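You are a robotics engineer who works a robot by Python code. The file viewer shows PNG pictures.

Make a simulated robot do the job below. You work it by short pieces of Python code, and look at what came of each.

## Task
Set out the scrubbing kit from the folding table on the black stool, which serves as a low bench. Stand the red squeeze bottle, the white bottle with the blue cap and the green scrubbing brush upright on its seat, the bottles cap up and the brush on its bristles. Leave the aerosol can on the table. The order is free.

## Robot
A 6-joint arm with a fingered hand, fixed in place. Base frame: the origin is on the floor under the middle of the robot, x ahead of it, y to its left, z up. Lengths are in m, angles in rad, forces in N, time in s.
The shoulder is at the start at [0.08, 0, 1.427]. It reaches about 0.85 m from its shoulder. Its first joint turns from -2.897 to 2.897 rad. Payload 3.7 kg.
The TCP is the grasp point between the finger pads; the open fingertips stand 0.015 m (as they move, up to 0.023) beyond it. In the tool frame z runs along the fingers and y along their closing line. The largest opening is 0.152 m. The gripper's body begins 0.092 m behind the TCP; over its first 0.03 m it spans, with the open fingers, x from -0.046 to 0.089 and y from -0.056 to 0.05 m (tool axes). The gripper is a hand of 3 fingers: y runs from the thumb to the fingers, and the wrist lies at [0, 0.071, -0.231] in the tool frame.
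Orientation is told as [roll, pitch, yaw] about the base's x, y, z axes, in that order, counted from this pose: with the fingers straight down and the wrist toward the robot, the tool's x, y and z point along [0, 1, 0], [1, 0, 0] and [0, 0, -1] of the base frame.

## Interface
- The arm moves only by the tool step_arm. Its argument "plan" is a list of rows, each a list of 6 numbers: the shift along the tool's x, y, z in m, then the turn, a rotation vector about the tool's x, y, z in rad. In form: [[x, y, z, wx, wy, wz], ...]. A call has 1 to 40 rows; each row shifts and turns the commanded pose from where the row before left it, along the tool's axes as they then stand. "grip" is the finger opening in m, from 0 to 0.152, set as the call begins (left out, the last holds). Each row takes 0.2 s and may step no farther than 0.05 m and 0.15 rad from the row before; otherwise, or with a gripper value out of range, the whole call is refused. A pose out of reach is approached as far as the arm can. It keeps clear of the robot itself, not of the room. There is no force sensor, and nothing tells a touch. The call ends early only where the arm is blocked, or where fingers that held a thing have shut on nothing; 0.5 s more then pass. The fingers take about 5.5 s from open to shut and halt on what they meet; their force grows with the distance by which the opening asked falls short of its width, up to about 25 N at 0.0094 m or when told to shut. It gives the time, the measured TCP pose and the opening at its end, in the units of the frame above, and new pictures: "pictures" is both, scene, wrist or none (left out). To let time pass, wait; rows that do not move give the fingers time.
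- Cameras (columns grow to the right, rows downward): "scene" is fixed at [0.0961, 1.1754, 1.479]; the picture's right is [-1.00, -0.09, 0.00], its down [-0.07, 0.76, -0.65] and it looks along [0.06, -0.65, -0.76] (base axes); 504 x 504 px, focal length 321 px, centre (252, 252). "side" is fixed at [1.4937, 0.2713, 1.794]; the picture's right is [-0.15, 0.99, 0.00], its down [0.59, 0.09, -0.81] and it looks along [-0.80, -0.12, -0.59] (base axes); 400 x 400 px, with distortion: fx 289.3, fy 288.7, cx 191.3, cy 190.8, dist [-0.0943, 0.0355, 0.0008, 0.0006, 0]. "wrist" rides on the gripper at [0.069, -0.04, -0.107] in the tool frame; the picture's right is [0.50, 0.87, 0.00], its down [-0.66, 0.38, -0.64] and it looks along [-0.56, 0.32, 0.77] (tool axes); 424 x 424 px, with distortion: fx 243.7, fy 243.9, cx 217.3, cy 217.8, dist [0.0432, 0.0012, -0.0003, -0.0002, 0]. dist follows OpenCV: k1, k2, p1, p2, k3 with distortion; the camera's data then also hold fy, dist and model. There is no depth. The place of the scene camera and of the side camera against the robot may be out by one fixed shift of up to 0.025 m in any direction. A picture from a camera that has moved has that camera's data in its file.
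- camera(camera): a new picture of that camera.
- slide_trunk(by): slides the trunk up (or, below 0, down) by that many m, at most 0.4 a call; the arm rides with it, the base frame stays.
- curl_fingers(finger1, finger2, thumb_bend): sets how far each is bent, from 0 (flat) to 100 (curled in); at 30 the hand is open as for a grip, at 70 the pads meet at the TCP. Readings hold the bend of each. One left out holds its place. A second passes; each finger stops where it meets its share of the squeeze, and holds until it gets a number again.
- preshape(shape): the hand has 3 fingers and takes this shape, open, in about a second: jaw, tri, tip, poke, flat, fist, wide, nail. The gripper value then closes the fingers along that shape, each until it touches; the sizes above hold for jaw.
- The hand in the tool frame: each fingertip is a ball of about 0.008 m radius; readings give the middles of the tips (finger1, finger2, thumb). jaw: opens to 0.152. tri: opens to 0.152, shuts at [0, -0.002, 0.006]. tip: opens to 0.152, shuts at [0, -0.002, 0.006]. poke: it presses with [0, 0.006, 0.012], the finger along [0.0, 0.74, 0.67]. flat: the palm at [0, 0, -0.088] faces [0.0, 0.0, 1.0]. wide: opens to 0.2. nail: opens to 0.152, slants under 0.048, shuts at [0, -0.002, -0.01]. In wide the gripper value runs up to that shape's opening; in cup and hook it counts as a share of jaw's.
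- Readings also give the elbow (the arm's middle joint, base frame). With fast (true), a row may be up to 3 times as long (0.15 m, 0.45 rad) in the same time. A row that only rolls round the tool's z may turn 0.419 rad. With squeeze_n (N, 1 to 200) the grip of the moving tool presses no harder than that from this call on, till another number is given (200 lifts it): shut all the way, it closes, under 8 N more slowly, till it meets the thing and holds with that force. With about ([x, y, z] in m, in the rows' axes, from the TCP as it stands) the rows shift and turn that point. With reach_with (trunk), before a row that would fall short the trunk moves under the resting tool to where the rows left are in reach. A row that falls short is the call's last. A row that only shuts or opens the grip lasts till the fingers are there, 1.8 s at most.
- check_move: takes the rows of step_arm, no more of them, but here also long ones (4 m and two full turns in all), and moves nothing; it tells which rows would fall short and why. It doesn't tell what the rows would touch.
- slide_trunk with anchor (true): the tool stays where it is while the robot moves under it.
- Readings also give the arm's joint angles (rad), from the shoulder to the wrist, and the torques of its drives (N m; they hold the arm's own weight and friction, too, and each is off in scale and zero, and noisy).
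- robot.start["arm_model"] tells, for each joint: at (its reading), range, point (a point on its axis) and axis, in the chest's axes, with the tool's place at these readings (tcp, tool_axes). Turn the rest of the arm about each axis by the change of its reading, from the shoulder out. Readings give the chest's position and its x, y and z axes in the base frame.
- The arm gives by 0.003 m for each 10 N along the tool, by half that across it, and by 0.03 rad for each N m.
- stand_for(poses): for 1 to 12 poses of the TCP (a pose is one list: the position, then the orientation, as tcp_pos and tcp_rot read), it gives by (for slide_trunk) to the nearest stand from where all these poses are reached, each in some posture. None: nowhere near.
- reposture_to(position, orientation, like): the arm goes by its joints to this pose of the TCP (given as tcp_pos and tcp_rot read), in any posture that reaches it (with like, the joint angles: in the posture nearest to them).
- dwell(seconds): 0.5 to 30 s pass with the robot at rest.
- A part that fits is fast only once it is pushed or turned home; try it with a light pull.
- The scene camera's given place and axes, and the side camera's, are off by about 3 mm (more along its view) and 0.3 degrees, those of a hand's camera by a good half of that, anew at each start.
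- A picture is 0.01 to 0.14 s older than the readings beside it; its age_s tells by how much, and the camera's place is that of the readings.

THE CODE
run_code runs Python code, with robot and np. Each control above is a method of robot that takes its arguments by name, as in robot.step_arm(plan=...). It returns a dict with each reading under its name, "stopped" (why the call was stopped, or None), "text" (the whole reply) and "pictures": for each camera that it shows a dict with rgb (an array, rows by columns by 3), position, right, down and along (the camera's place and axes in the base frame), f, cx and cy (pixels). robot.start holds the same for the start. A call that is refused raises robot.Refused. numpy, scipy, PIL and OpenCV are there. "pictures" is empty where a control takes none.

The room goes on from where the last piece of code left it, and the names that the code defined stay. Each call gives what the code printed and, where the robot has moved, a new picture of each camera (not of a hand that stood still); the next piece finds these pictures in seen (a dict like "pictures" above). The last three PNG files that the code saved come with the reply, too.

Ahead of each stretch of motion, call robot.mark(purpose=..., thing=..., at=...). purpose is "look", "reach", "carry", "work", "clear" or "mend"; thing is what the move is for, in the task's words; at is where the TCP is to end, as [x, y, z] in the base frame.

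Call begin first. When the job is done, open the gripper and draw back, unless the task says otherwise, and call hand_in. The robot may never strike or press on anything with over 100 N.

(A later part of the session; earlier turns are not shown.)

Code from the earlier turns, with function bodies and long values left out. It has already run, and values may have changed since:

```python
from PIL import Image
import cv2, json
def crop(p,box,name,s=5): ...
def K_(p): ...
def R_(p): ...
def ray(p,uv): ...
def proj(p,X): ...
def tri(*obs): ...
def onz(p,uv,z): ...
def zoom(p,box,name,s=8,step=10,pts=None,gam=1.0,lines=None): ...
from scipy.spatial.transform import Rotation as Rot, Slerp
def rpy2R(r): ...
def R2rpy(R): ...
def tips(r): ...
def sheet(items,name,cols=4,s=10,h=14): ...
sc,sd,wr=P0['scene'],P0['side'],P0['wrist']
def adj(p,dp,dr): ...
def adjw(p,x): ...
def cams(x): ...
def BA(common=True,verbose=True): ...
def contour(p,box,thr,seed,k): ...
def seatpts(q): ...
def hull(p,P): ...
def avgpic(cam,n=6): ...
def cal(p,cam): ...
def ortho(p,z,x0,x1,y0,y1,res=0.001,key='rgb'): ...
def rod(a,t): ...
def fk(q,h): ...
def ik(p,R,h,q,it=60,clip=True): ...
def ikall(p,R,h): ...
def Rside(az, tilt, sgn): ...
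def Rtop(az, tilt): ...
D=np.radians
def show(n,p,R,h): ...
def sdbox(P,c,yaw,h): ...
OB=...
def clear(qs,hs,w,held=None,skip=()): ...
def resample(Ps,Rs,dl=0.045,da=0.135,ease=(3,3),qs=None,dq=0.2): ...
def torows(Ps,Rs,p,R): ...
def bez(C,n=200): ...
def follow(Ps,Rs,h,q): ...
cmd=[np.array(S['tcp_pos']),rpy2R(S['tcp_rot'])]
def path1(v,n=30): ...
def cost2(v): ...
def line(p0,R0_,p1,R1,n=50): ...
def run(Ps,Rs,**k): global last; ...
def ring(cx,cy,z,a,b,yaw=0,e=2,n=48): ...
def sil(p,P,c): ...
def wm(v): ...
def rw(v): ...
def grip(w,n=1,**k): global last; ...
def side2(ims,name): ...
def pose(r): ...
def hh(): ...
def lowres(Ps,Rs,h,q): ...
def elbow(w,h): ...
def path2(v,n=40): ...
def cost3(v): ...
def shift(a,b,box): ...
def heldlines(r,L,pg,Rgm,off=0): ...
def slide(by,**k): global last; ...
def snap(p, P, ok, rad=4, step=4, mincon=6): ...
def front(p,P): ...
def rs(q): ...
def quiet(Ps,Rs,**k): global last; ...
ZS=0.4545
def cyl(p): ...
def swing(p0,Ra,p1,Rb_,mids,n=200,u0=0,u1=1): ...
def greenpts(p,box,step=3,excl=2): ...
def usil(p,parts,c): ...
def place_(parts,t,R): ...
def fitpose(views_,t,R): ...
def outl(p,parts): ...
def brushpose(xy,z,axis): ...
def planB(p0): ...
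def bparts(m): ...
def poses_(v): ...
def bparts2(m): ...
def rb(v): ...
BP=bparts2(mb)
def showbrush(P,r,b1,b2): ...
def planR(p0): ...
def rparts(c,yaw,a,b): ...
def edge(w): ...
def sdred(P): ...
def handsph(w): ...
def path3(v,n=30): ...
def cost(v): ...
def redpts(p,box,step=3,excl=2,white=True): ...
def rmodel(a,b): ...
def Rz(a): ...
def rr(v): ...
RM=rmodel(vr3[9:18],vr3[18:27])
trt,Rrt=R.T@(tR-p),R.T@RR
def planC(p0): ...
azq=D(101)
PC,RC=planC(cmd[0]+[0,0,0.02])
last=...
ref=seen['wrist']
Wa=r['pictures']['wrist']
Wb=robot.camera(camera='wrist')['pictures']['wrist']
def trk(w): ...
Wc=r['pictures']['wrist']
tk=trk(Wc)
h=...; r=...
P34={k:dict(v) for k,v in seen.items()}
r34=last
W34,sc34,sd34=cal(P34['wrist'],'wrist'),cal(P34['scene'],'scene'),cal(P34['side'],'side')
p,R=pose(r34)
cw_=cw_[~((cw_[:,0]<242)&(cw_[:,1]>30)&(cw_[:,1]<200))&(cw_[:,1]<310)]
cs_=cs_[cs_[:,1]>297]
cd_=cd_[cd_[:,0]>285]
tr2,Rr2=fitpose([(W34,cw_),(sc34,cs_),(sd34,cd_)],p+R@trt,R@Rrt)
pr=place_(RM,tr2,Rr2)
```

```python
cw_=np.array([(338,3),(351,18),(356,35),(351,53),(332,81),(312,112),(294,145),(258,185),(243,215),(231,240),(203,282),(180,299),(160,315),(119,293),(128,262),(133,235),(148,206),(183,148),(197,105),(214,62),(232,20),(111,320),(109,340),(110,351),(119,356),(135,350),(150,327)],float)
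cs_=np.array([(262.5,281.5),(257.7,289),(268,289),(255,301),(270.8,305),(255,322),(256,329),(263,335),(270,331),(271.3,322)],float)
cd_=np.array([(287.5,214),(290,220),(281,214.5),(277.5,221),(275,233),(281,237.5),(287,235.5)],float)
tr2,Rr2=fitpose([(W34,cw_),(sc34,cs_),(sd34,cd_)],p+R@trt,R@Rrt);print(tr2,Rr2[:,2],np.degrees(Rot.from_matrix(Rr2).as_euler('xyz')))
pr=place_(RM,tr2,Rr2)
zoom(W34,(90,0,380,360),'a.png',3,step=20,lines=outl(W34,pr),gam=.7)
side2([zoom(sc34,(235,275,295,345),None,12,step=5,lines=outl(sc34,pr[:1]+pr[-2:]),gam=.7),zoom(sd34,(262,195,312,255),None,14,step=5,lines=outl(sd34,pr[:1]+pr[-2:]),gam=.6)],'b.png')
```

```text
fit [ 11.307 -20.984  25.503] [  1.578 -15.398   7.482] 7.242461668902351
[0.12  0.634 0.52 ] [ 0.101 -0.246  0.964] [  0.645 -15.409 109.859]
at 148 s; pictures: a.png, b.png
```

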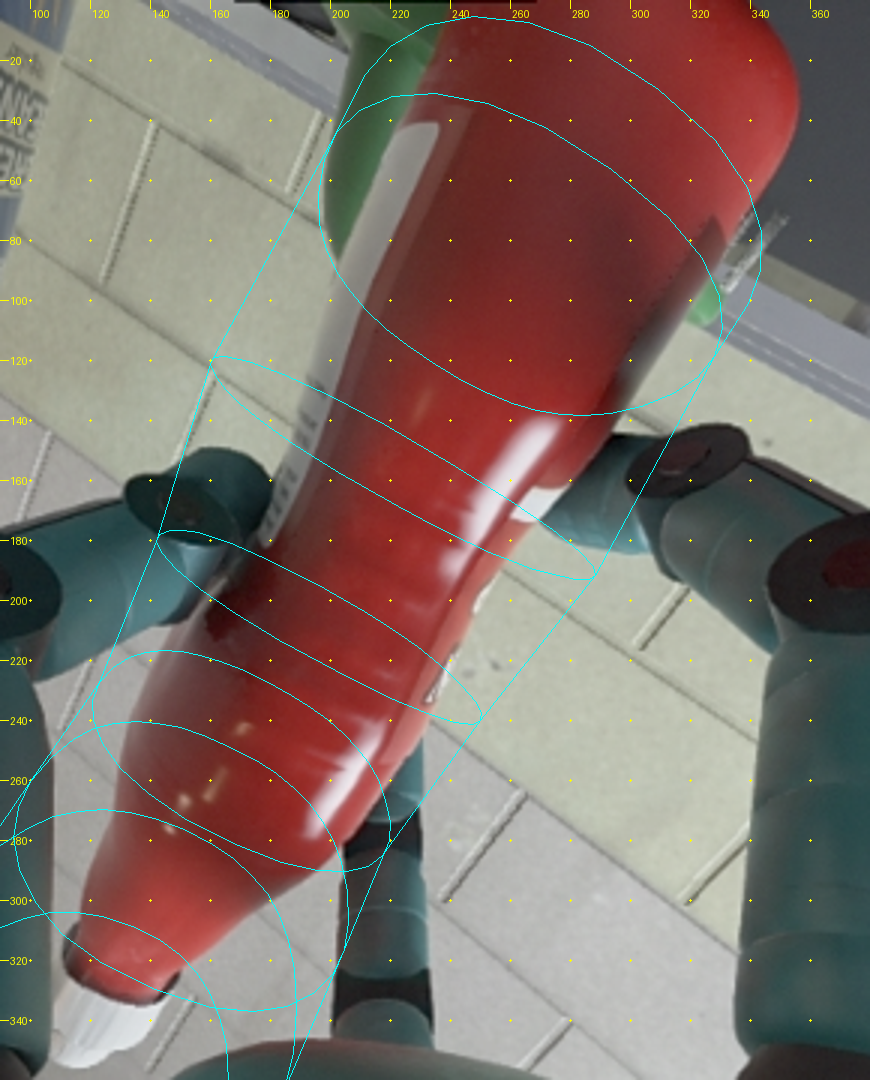

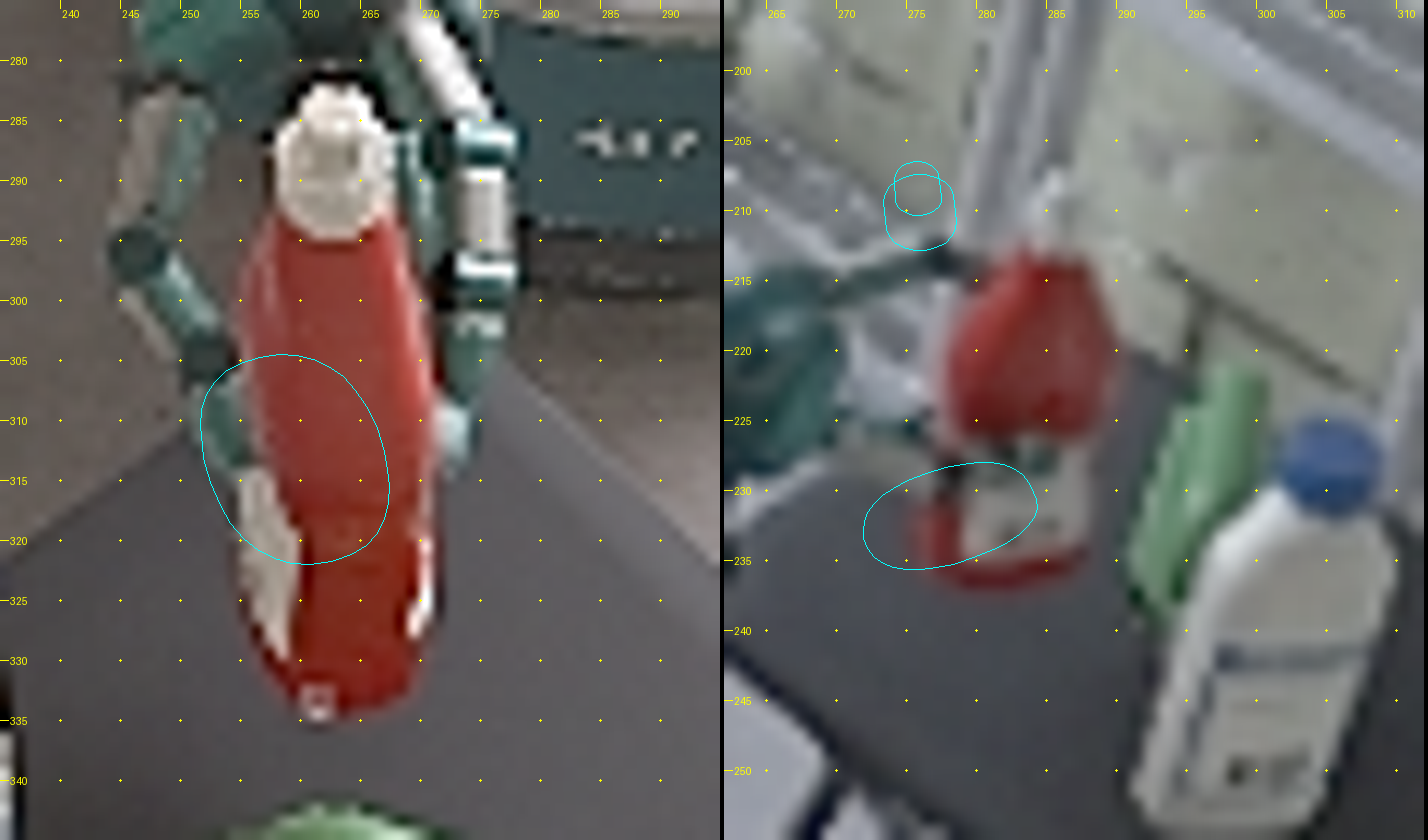

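```python
BPbrush=BP;BP=RM
tr2,Rr2=fitpose([(W34,cw_),(sc34,cs_),(sd34,cd_)],p+R@trt,R@Rrt);print(tr2,Rr2[:,2],np.degrees(Rot.from_matrix(Rr2).as_euler('xyz')))
print(fitpose([(W34,cw_)],p+R@trt,R@Rrt))
pr=place_(RM,tr2,Rr2)
zoom(W34,(90,0,380,360),'a.png',3,step=20,lines=outl(W34,pr),gam=.7)
side2([zoom(sc34,(235,275,295,345),None,12,step=5,lines=outl(sc34,pr[:1]+pr[-2:]),gam=.7),zoom(sd34,(262,195,312,255),None,14,step=5,lines=outl(sd34,pr[:1]+pr[-2:]),gam=.6)],'b.png')
```

```text
fit [-1.325  5.869 -1.782] [-0.224 -2.181  6.45 ] 0.4330114016280504
[0.107 0.661 0.493] [ 0.007 -0.037  0.999] [ -0.282  -2.115 108.882]
fit [-2.379 10.826 -2.781] [ 0.122 -3.716 -1.133] 0.87095768624485
(array([0.106, 0.666, 0.492]), array([[-0.195, -0.981,  0.016],
       [ 0.979, -0.196, -0.062],
       [ 0.064,  0.004,  0.998]]))
at 148 s; pictures: a.png, b.png
```

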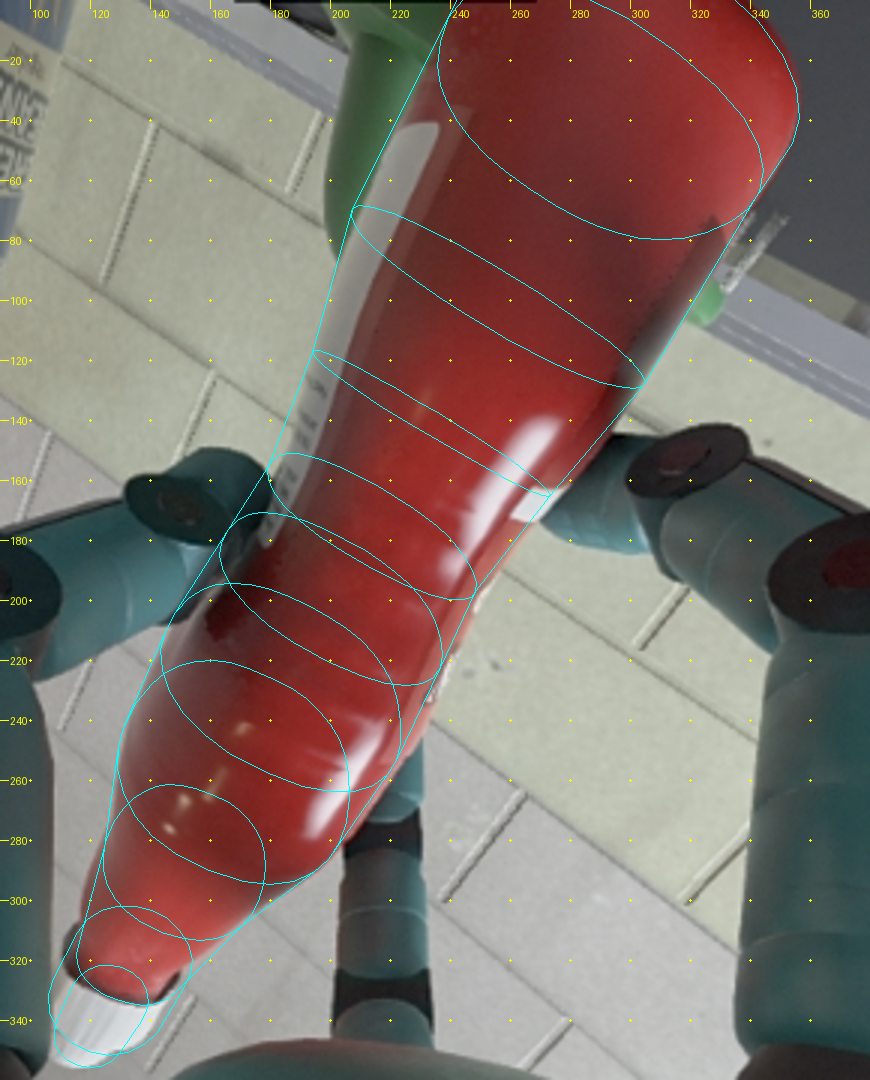

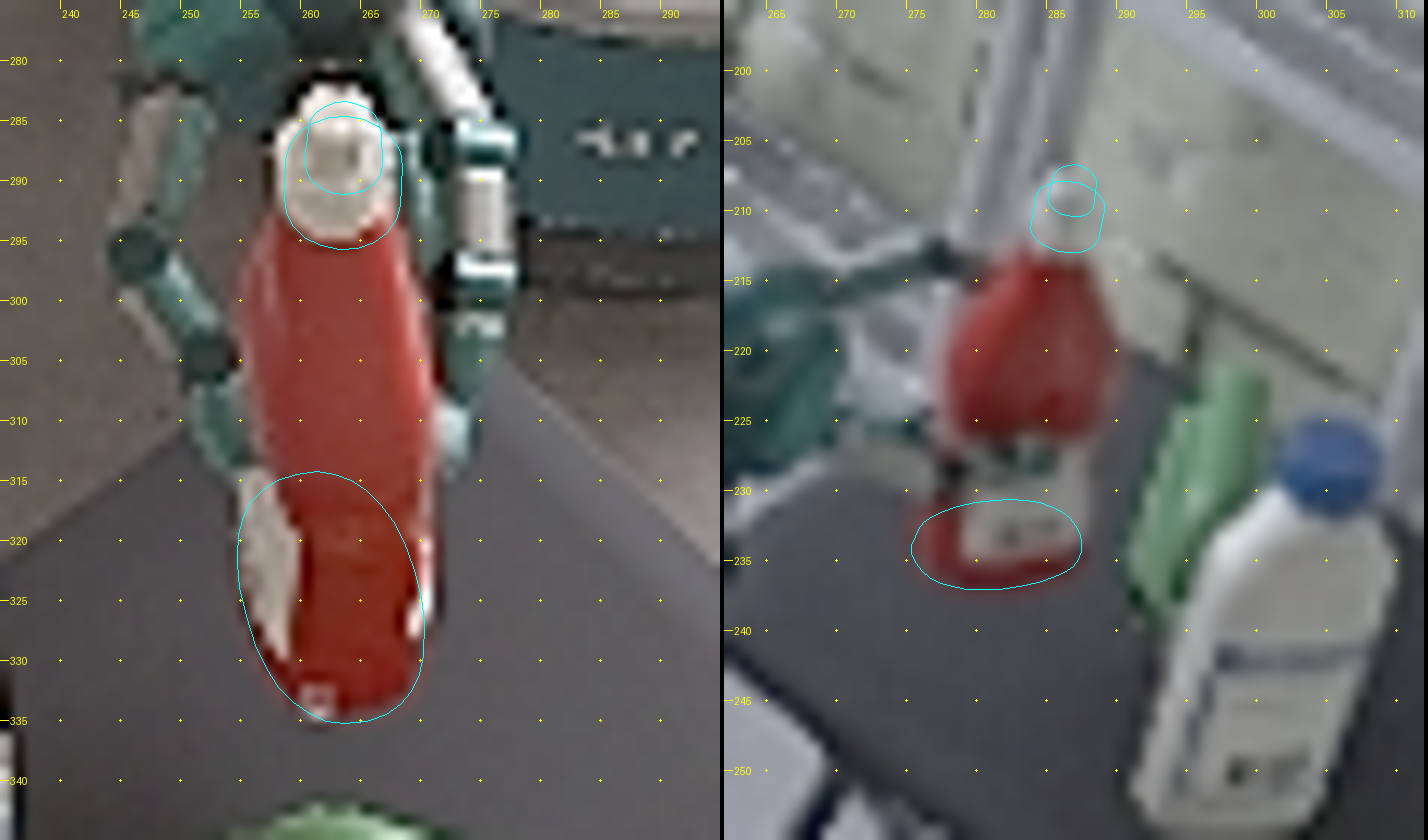

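```python
Rn=Rside(azq,D(74),1);bt=cmd[1].T@(tr2-p)
Pn=cmd[0]+(np.array([0.107,0.658,0.457])-tr2)+cmd[1]@bt-Rn@bt;print(Pn)
robot.mark(purpose='carry',thing='red squeeze bottle',at=(Pn-[0,0,0.005]).tolist())
P2,R2=resample(*line(cmd[0],cmd[1],Pn,Rn),dl=0.012,ease=(2,3))
r=quiet(P2,R2);t0=np.array(r['joint torques'])
if t0[1]>13.3:
  for i in range(4):
    r=quiet([cmd[0]-[0,0,0.003]],[cmd[1]])
    if r['stopped'] or (r['joint torques'][1]+r['joint torques'][3])<t0[1]+t0[3]-3.0: break
```

```text
[0.102 0.65  0.54 ]
149.7 cmd z 0.5397 [0.1018, 0.6486, 0.5413] [-1.293, -0.005, -2.948] [-0.21, 15.23, 0.54, 8.41, -0.56, 0.74, 0.74] 0.0461
150.2 cmd z 0.5367 [0.1012, 0.6464, 0.5383] [-1.293, -0.004, -2.948] [0.26, 15.35, 0.41, 7.48, -0.56, 0.74, 0.69] 0.0459
150.9 cmd z 0.5337 [0.1018, 0.6482, 0.5377] [-1.295, -0.004, -2.948] [-0.26, 11.94, 0.69, 6.19, -0.31, 0.32, 0.29] 0.046
at 151 s; pictures: scene, wrist, side
```

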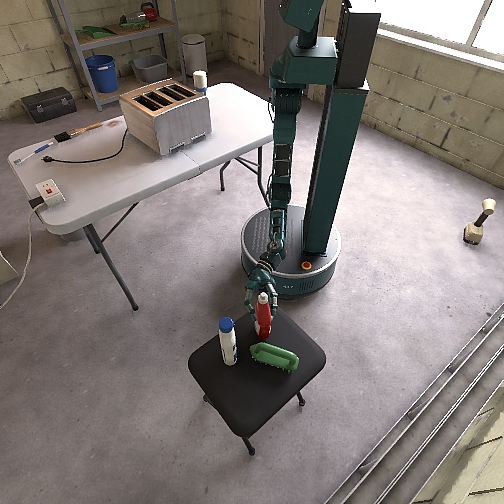

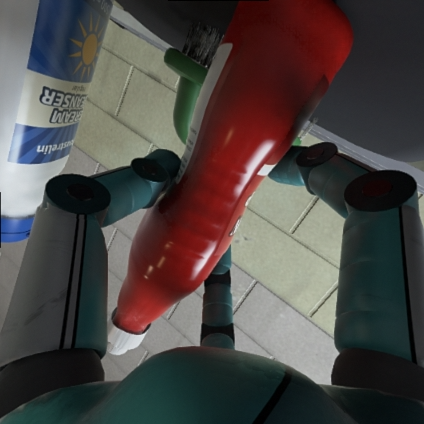

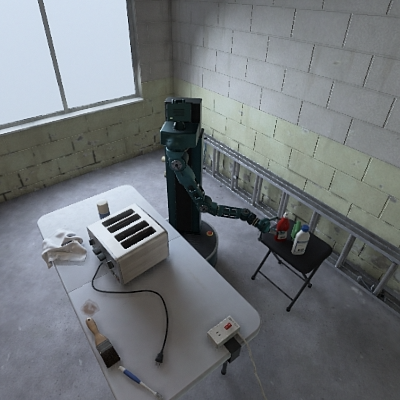

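```python
dq_=np.array([np.cos(azq),np.sin(azq),0]);Pb=cmd[0]-0.15*dq_+[0,0,0.12]
robot.mark(purpose='clear',thing='red squeeze bottle',at=Pb.tolist())
r=robot.curl_fingers(finger1=39,finger2=38,thumb_bend=42);last=r;print(r['text'])
```

```text
t: 152.1
tcp_pos: [0.1017, 0.6478, 0.5374]
tcp_rot: [-1.297, 0.0, -2.946]
grip_width: 0.0966
shape: fingers
bend: [39.0, 38.0, 42.0]
fingertips: [[0.0573, 0.0328, 0.0063], [-0.0588, 0.0337, 0.0061], [-0.0002, -0.0617, 0.0063]]
joint angles: [-1.583, 0.377, 0.0, 1.108, -1.307, -0.543, -0.36]
joint torques: [0.1, 11.45, 0.78, 5.37, -0.34, 0.26, 0.26]
elbow: [0.0783, 0.1568, 0.6561]
trunk travel left (down, up): [-0.322, 0.518]
chest position: [0.0004, 0.0005, 0.9613]
chest axes: [[1.0, 0.0, 0.0], [0.0, 1.0, -0.0002], [0.0, 0.0002, 1.0]]
at 153 s; pictures: scene, wrist, side
```

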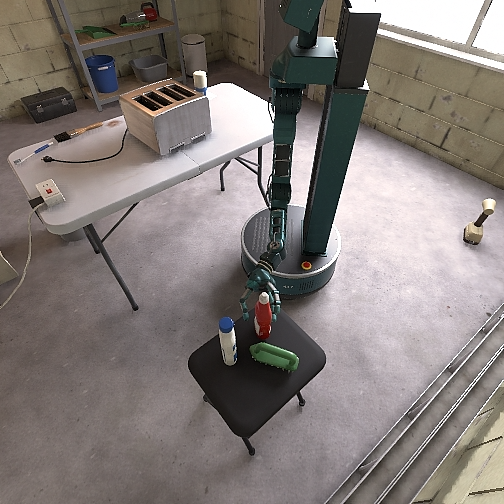

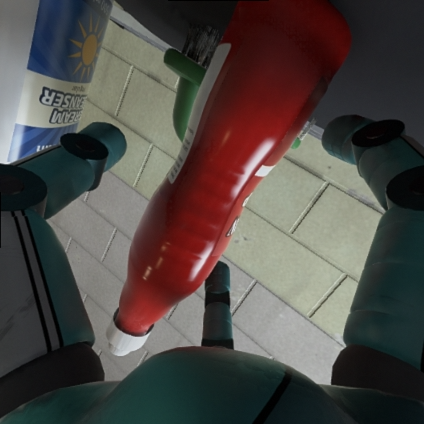

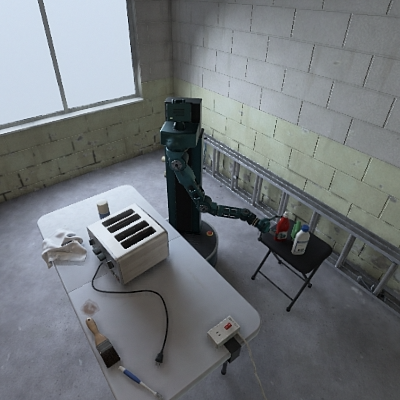

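```python
OB['red']=([0.107,0.659,ZS+0.11],D(106),[0.039,0.026,0.112])
Pb=cmd[0]-0.16*dq_+[0,0,0.14]
Pl=list(bez([cmd[0],cmd[0]-0.09*dq_+[0,0,0.05],Pb],50))
PA,RA=resample(Pl,[cmd[1]]*50,dl=0.035,ease=(3,3));qa,em=follow(PA,RA,h,np.array(last['joint angles']));print(em,qa[-1],clear(qa,h,0.12))
ck=robot.check_move(plan=torows(PA,RA,*cmd))['text'];print(ck)
robot.mark(purpose='clear',thing='red squeeze bottle',at=Pb.tolist())
if ck.startswith('every row'): r=run(PA,RA,grip=0.152)
```

```text
5.746215388433394e-05 [-1.475 -0.024  0.     2.193 -0.543 -0.909 -1.302] {('hand', 'red'): (0.004, 0), ('hand', 'white'): (0.051, 0), ('hand', 'wcap'): (0.093, 0), ('hand', 'brush'): (0.056, 0), ('hand', 'seat'): (0.011, 0), ('arm', 'column'): (0.081, 0)}
every row is in reach
fingertips at the last pose, as now bent (base frame): [[0.101, 0.473, 0.618], [0.095, 0.505, 0.731], [0.191, 0.508, 0.674]]
t: 154.8
tcp_pos: [0.1318, 0.4907, 0.6753]
tcp_rot: [-1.297, 0.0, -2.946]
grip_width: 0.152
shape: jaw
bend: [29.0, 30.0, 30.0]
fingertips: [[0.0729, 0.0425, 0.0072], [-0.0729, 0.042, 0.005], [-0.0003, -0.0837, 0.0068]]
joint angles: [-1.471, -0.03, 0.0, 2.197, -0.538, -0.902, -1.3]
joint torques: [-0.04, 5.63, 0.57, 5.0, -0.16, 1.08, 0.29]
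elbow: [0.0835, 0.025, 0.6202]
joints allow a turn about the tool's z of: [5.061, -0.698]
trunk travel left (down, up): [-0.322, 0.518]
chest position: [0.0004, 0.0004, 0.9613]
chest axes: [[1.0, 0.0, 0.0], [0.0, 1.0, -0.0001], [0.0, 0.0001, 1.0]]
err [-0.518 -1.849  1.637] [0.307 0.06  0.207]
at 155 s; pictures: scene, wrist, side
```

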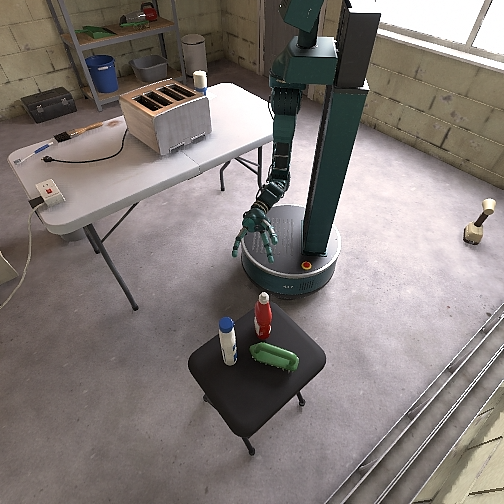

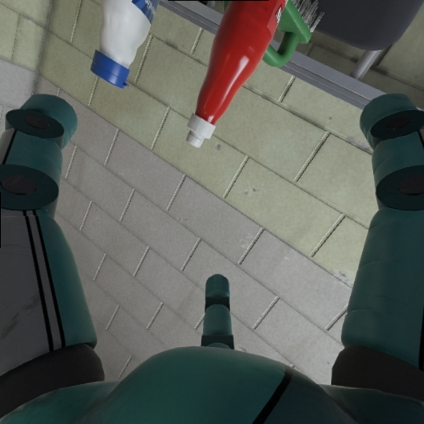

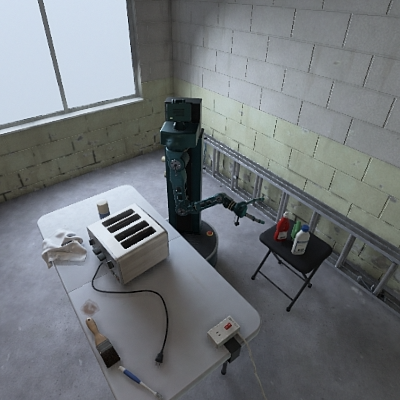

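```python
PF={k:dict(v) for k,v in seen.items()}
side2([zoom(PF['scene'],(180,280,335,445),None,5,step=50,gam=.7),zoom(PF['side'],(250,200,340,283),None,10,step=50,gam=.7)],'a.png')
def df(a,b): return Image.fromarray(np.clip(abs(cv2.GaussianBlur(a,(0,0),.8).astype(int)-cv2.GaussianBlur(b,(0,0),.8))*4,0,255).astype(np.uint8)).resize((900,900))
side2([df(PF['scene']['rgb'],sc['rgb']),df(PF['side']['rgb'],sd['rgb'])],'b.png')
zoom(PF['wrist'],(80,0,330,160),'c.png',5,step=100)
```

```text
at 155 s; pictures: a.png, b.png, c.png
```

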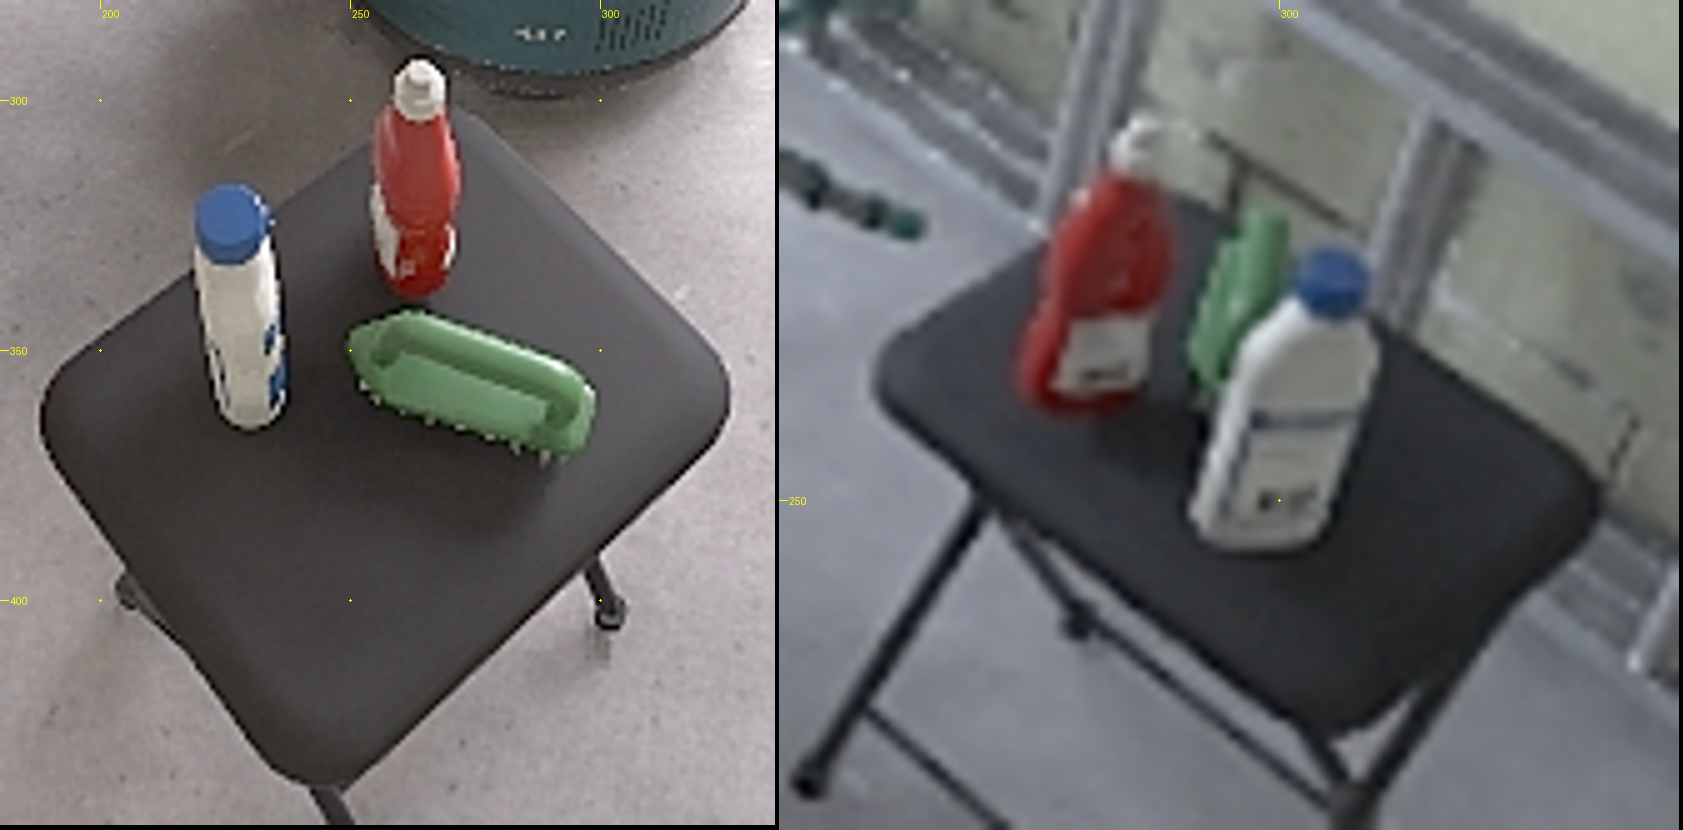

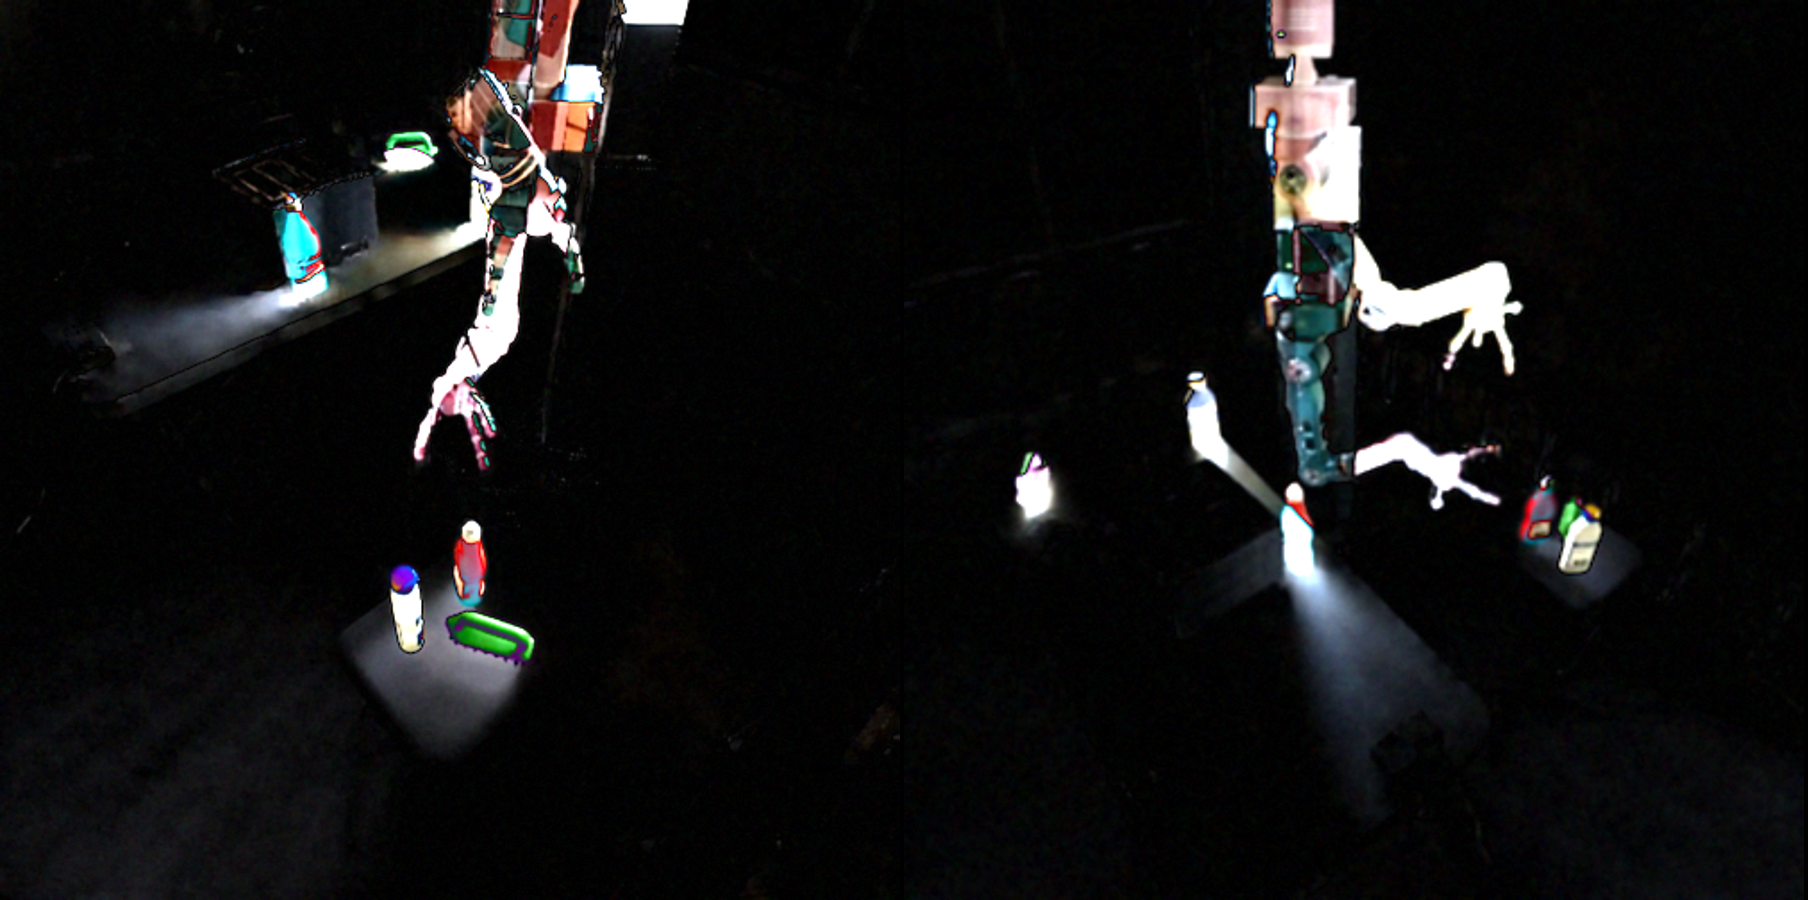

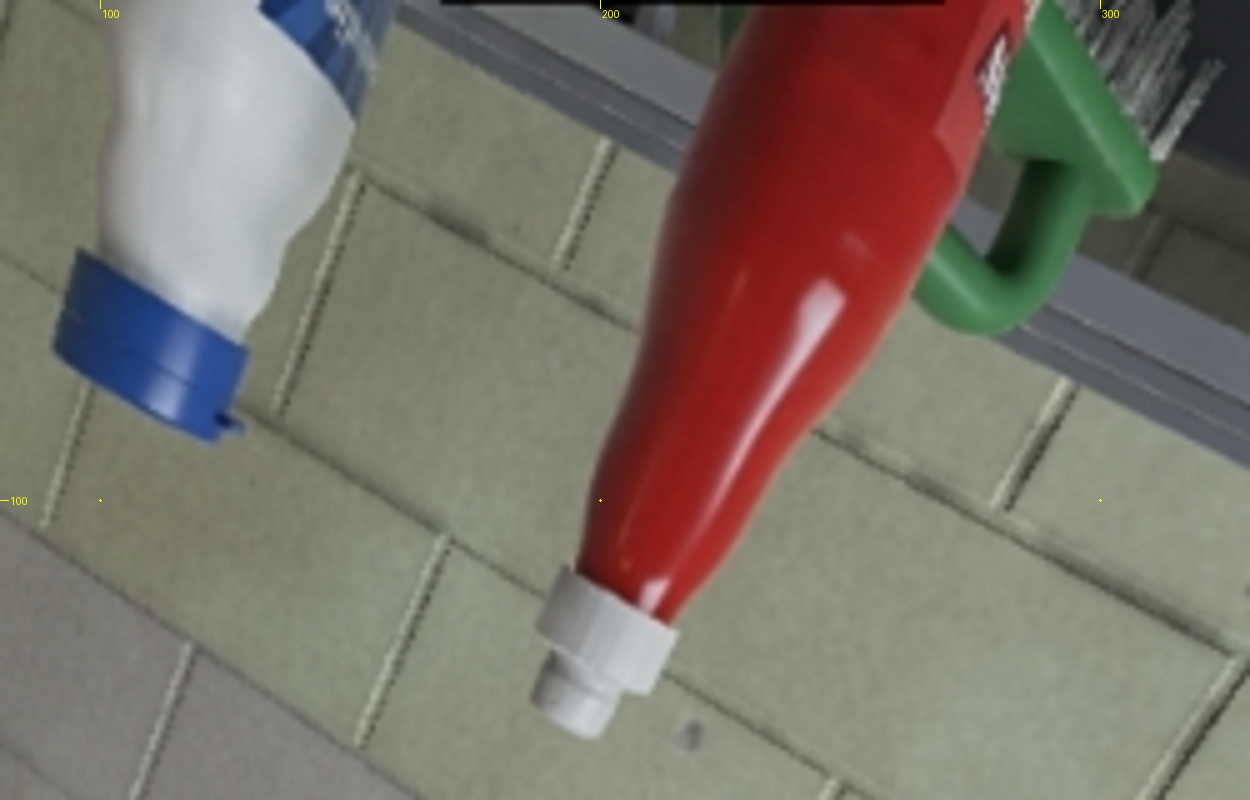

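Request:
hand_in()

```text
Handed in.
```

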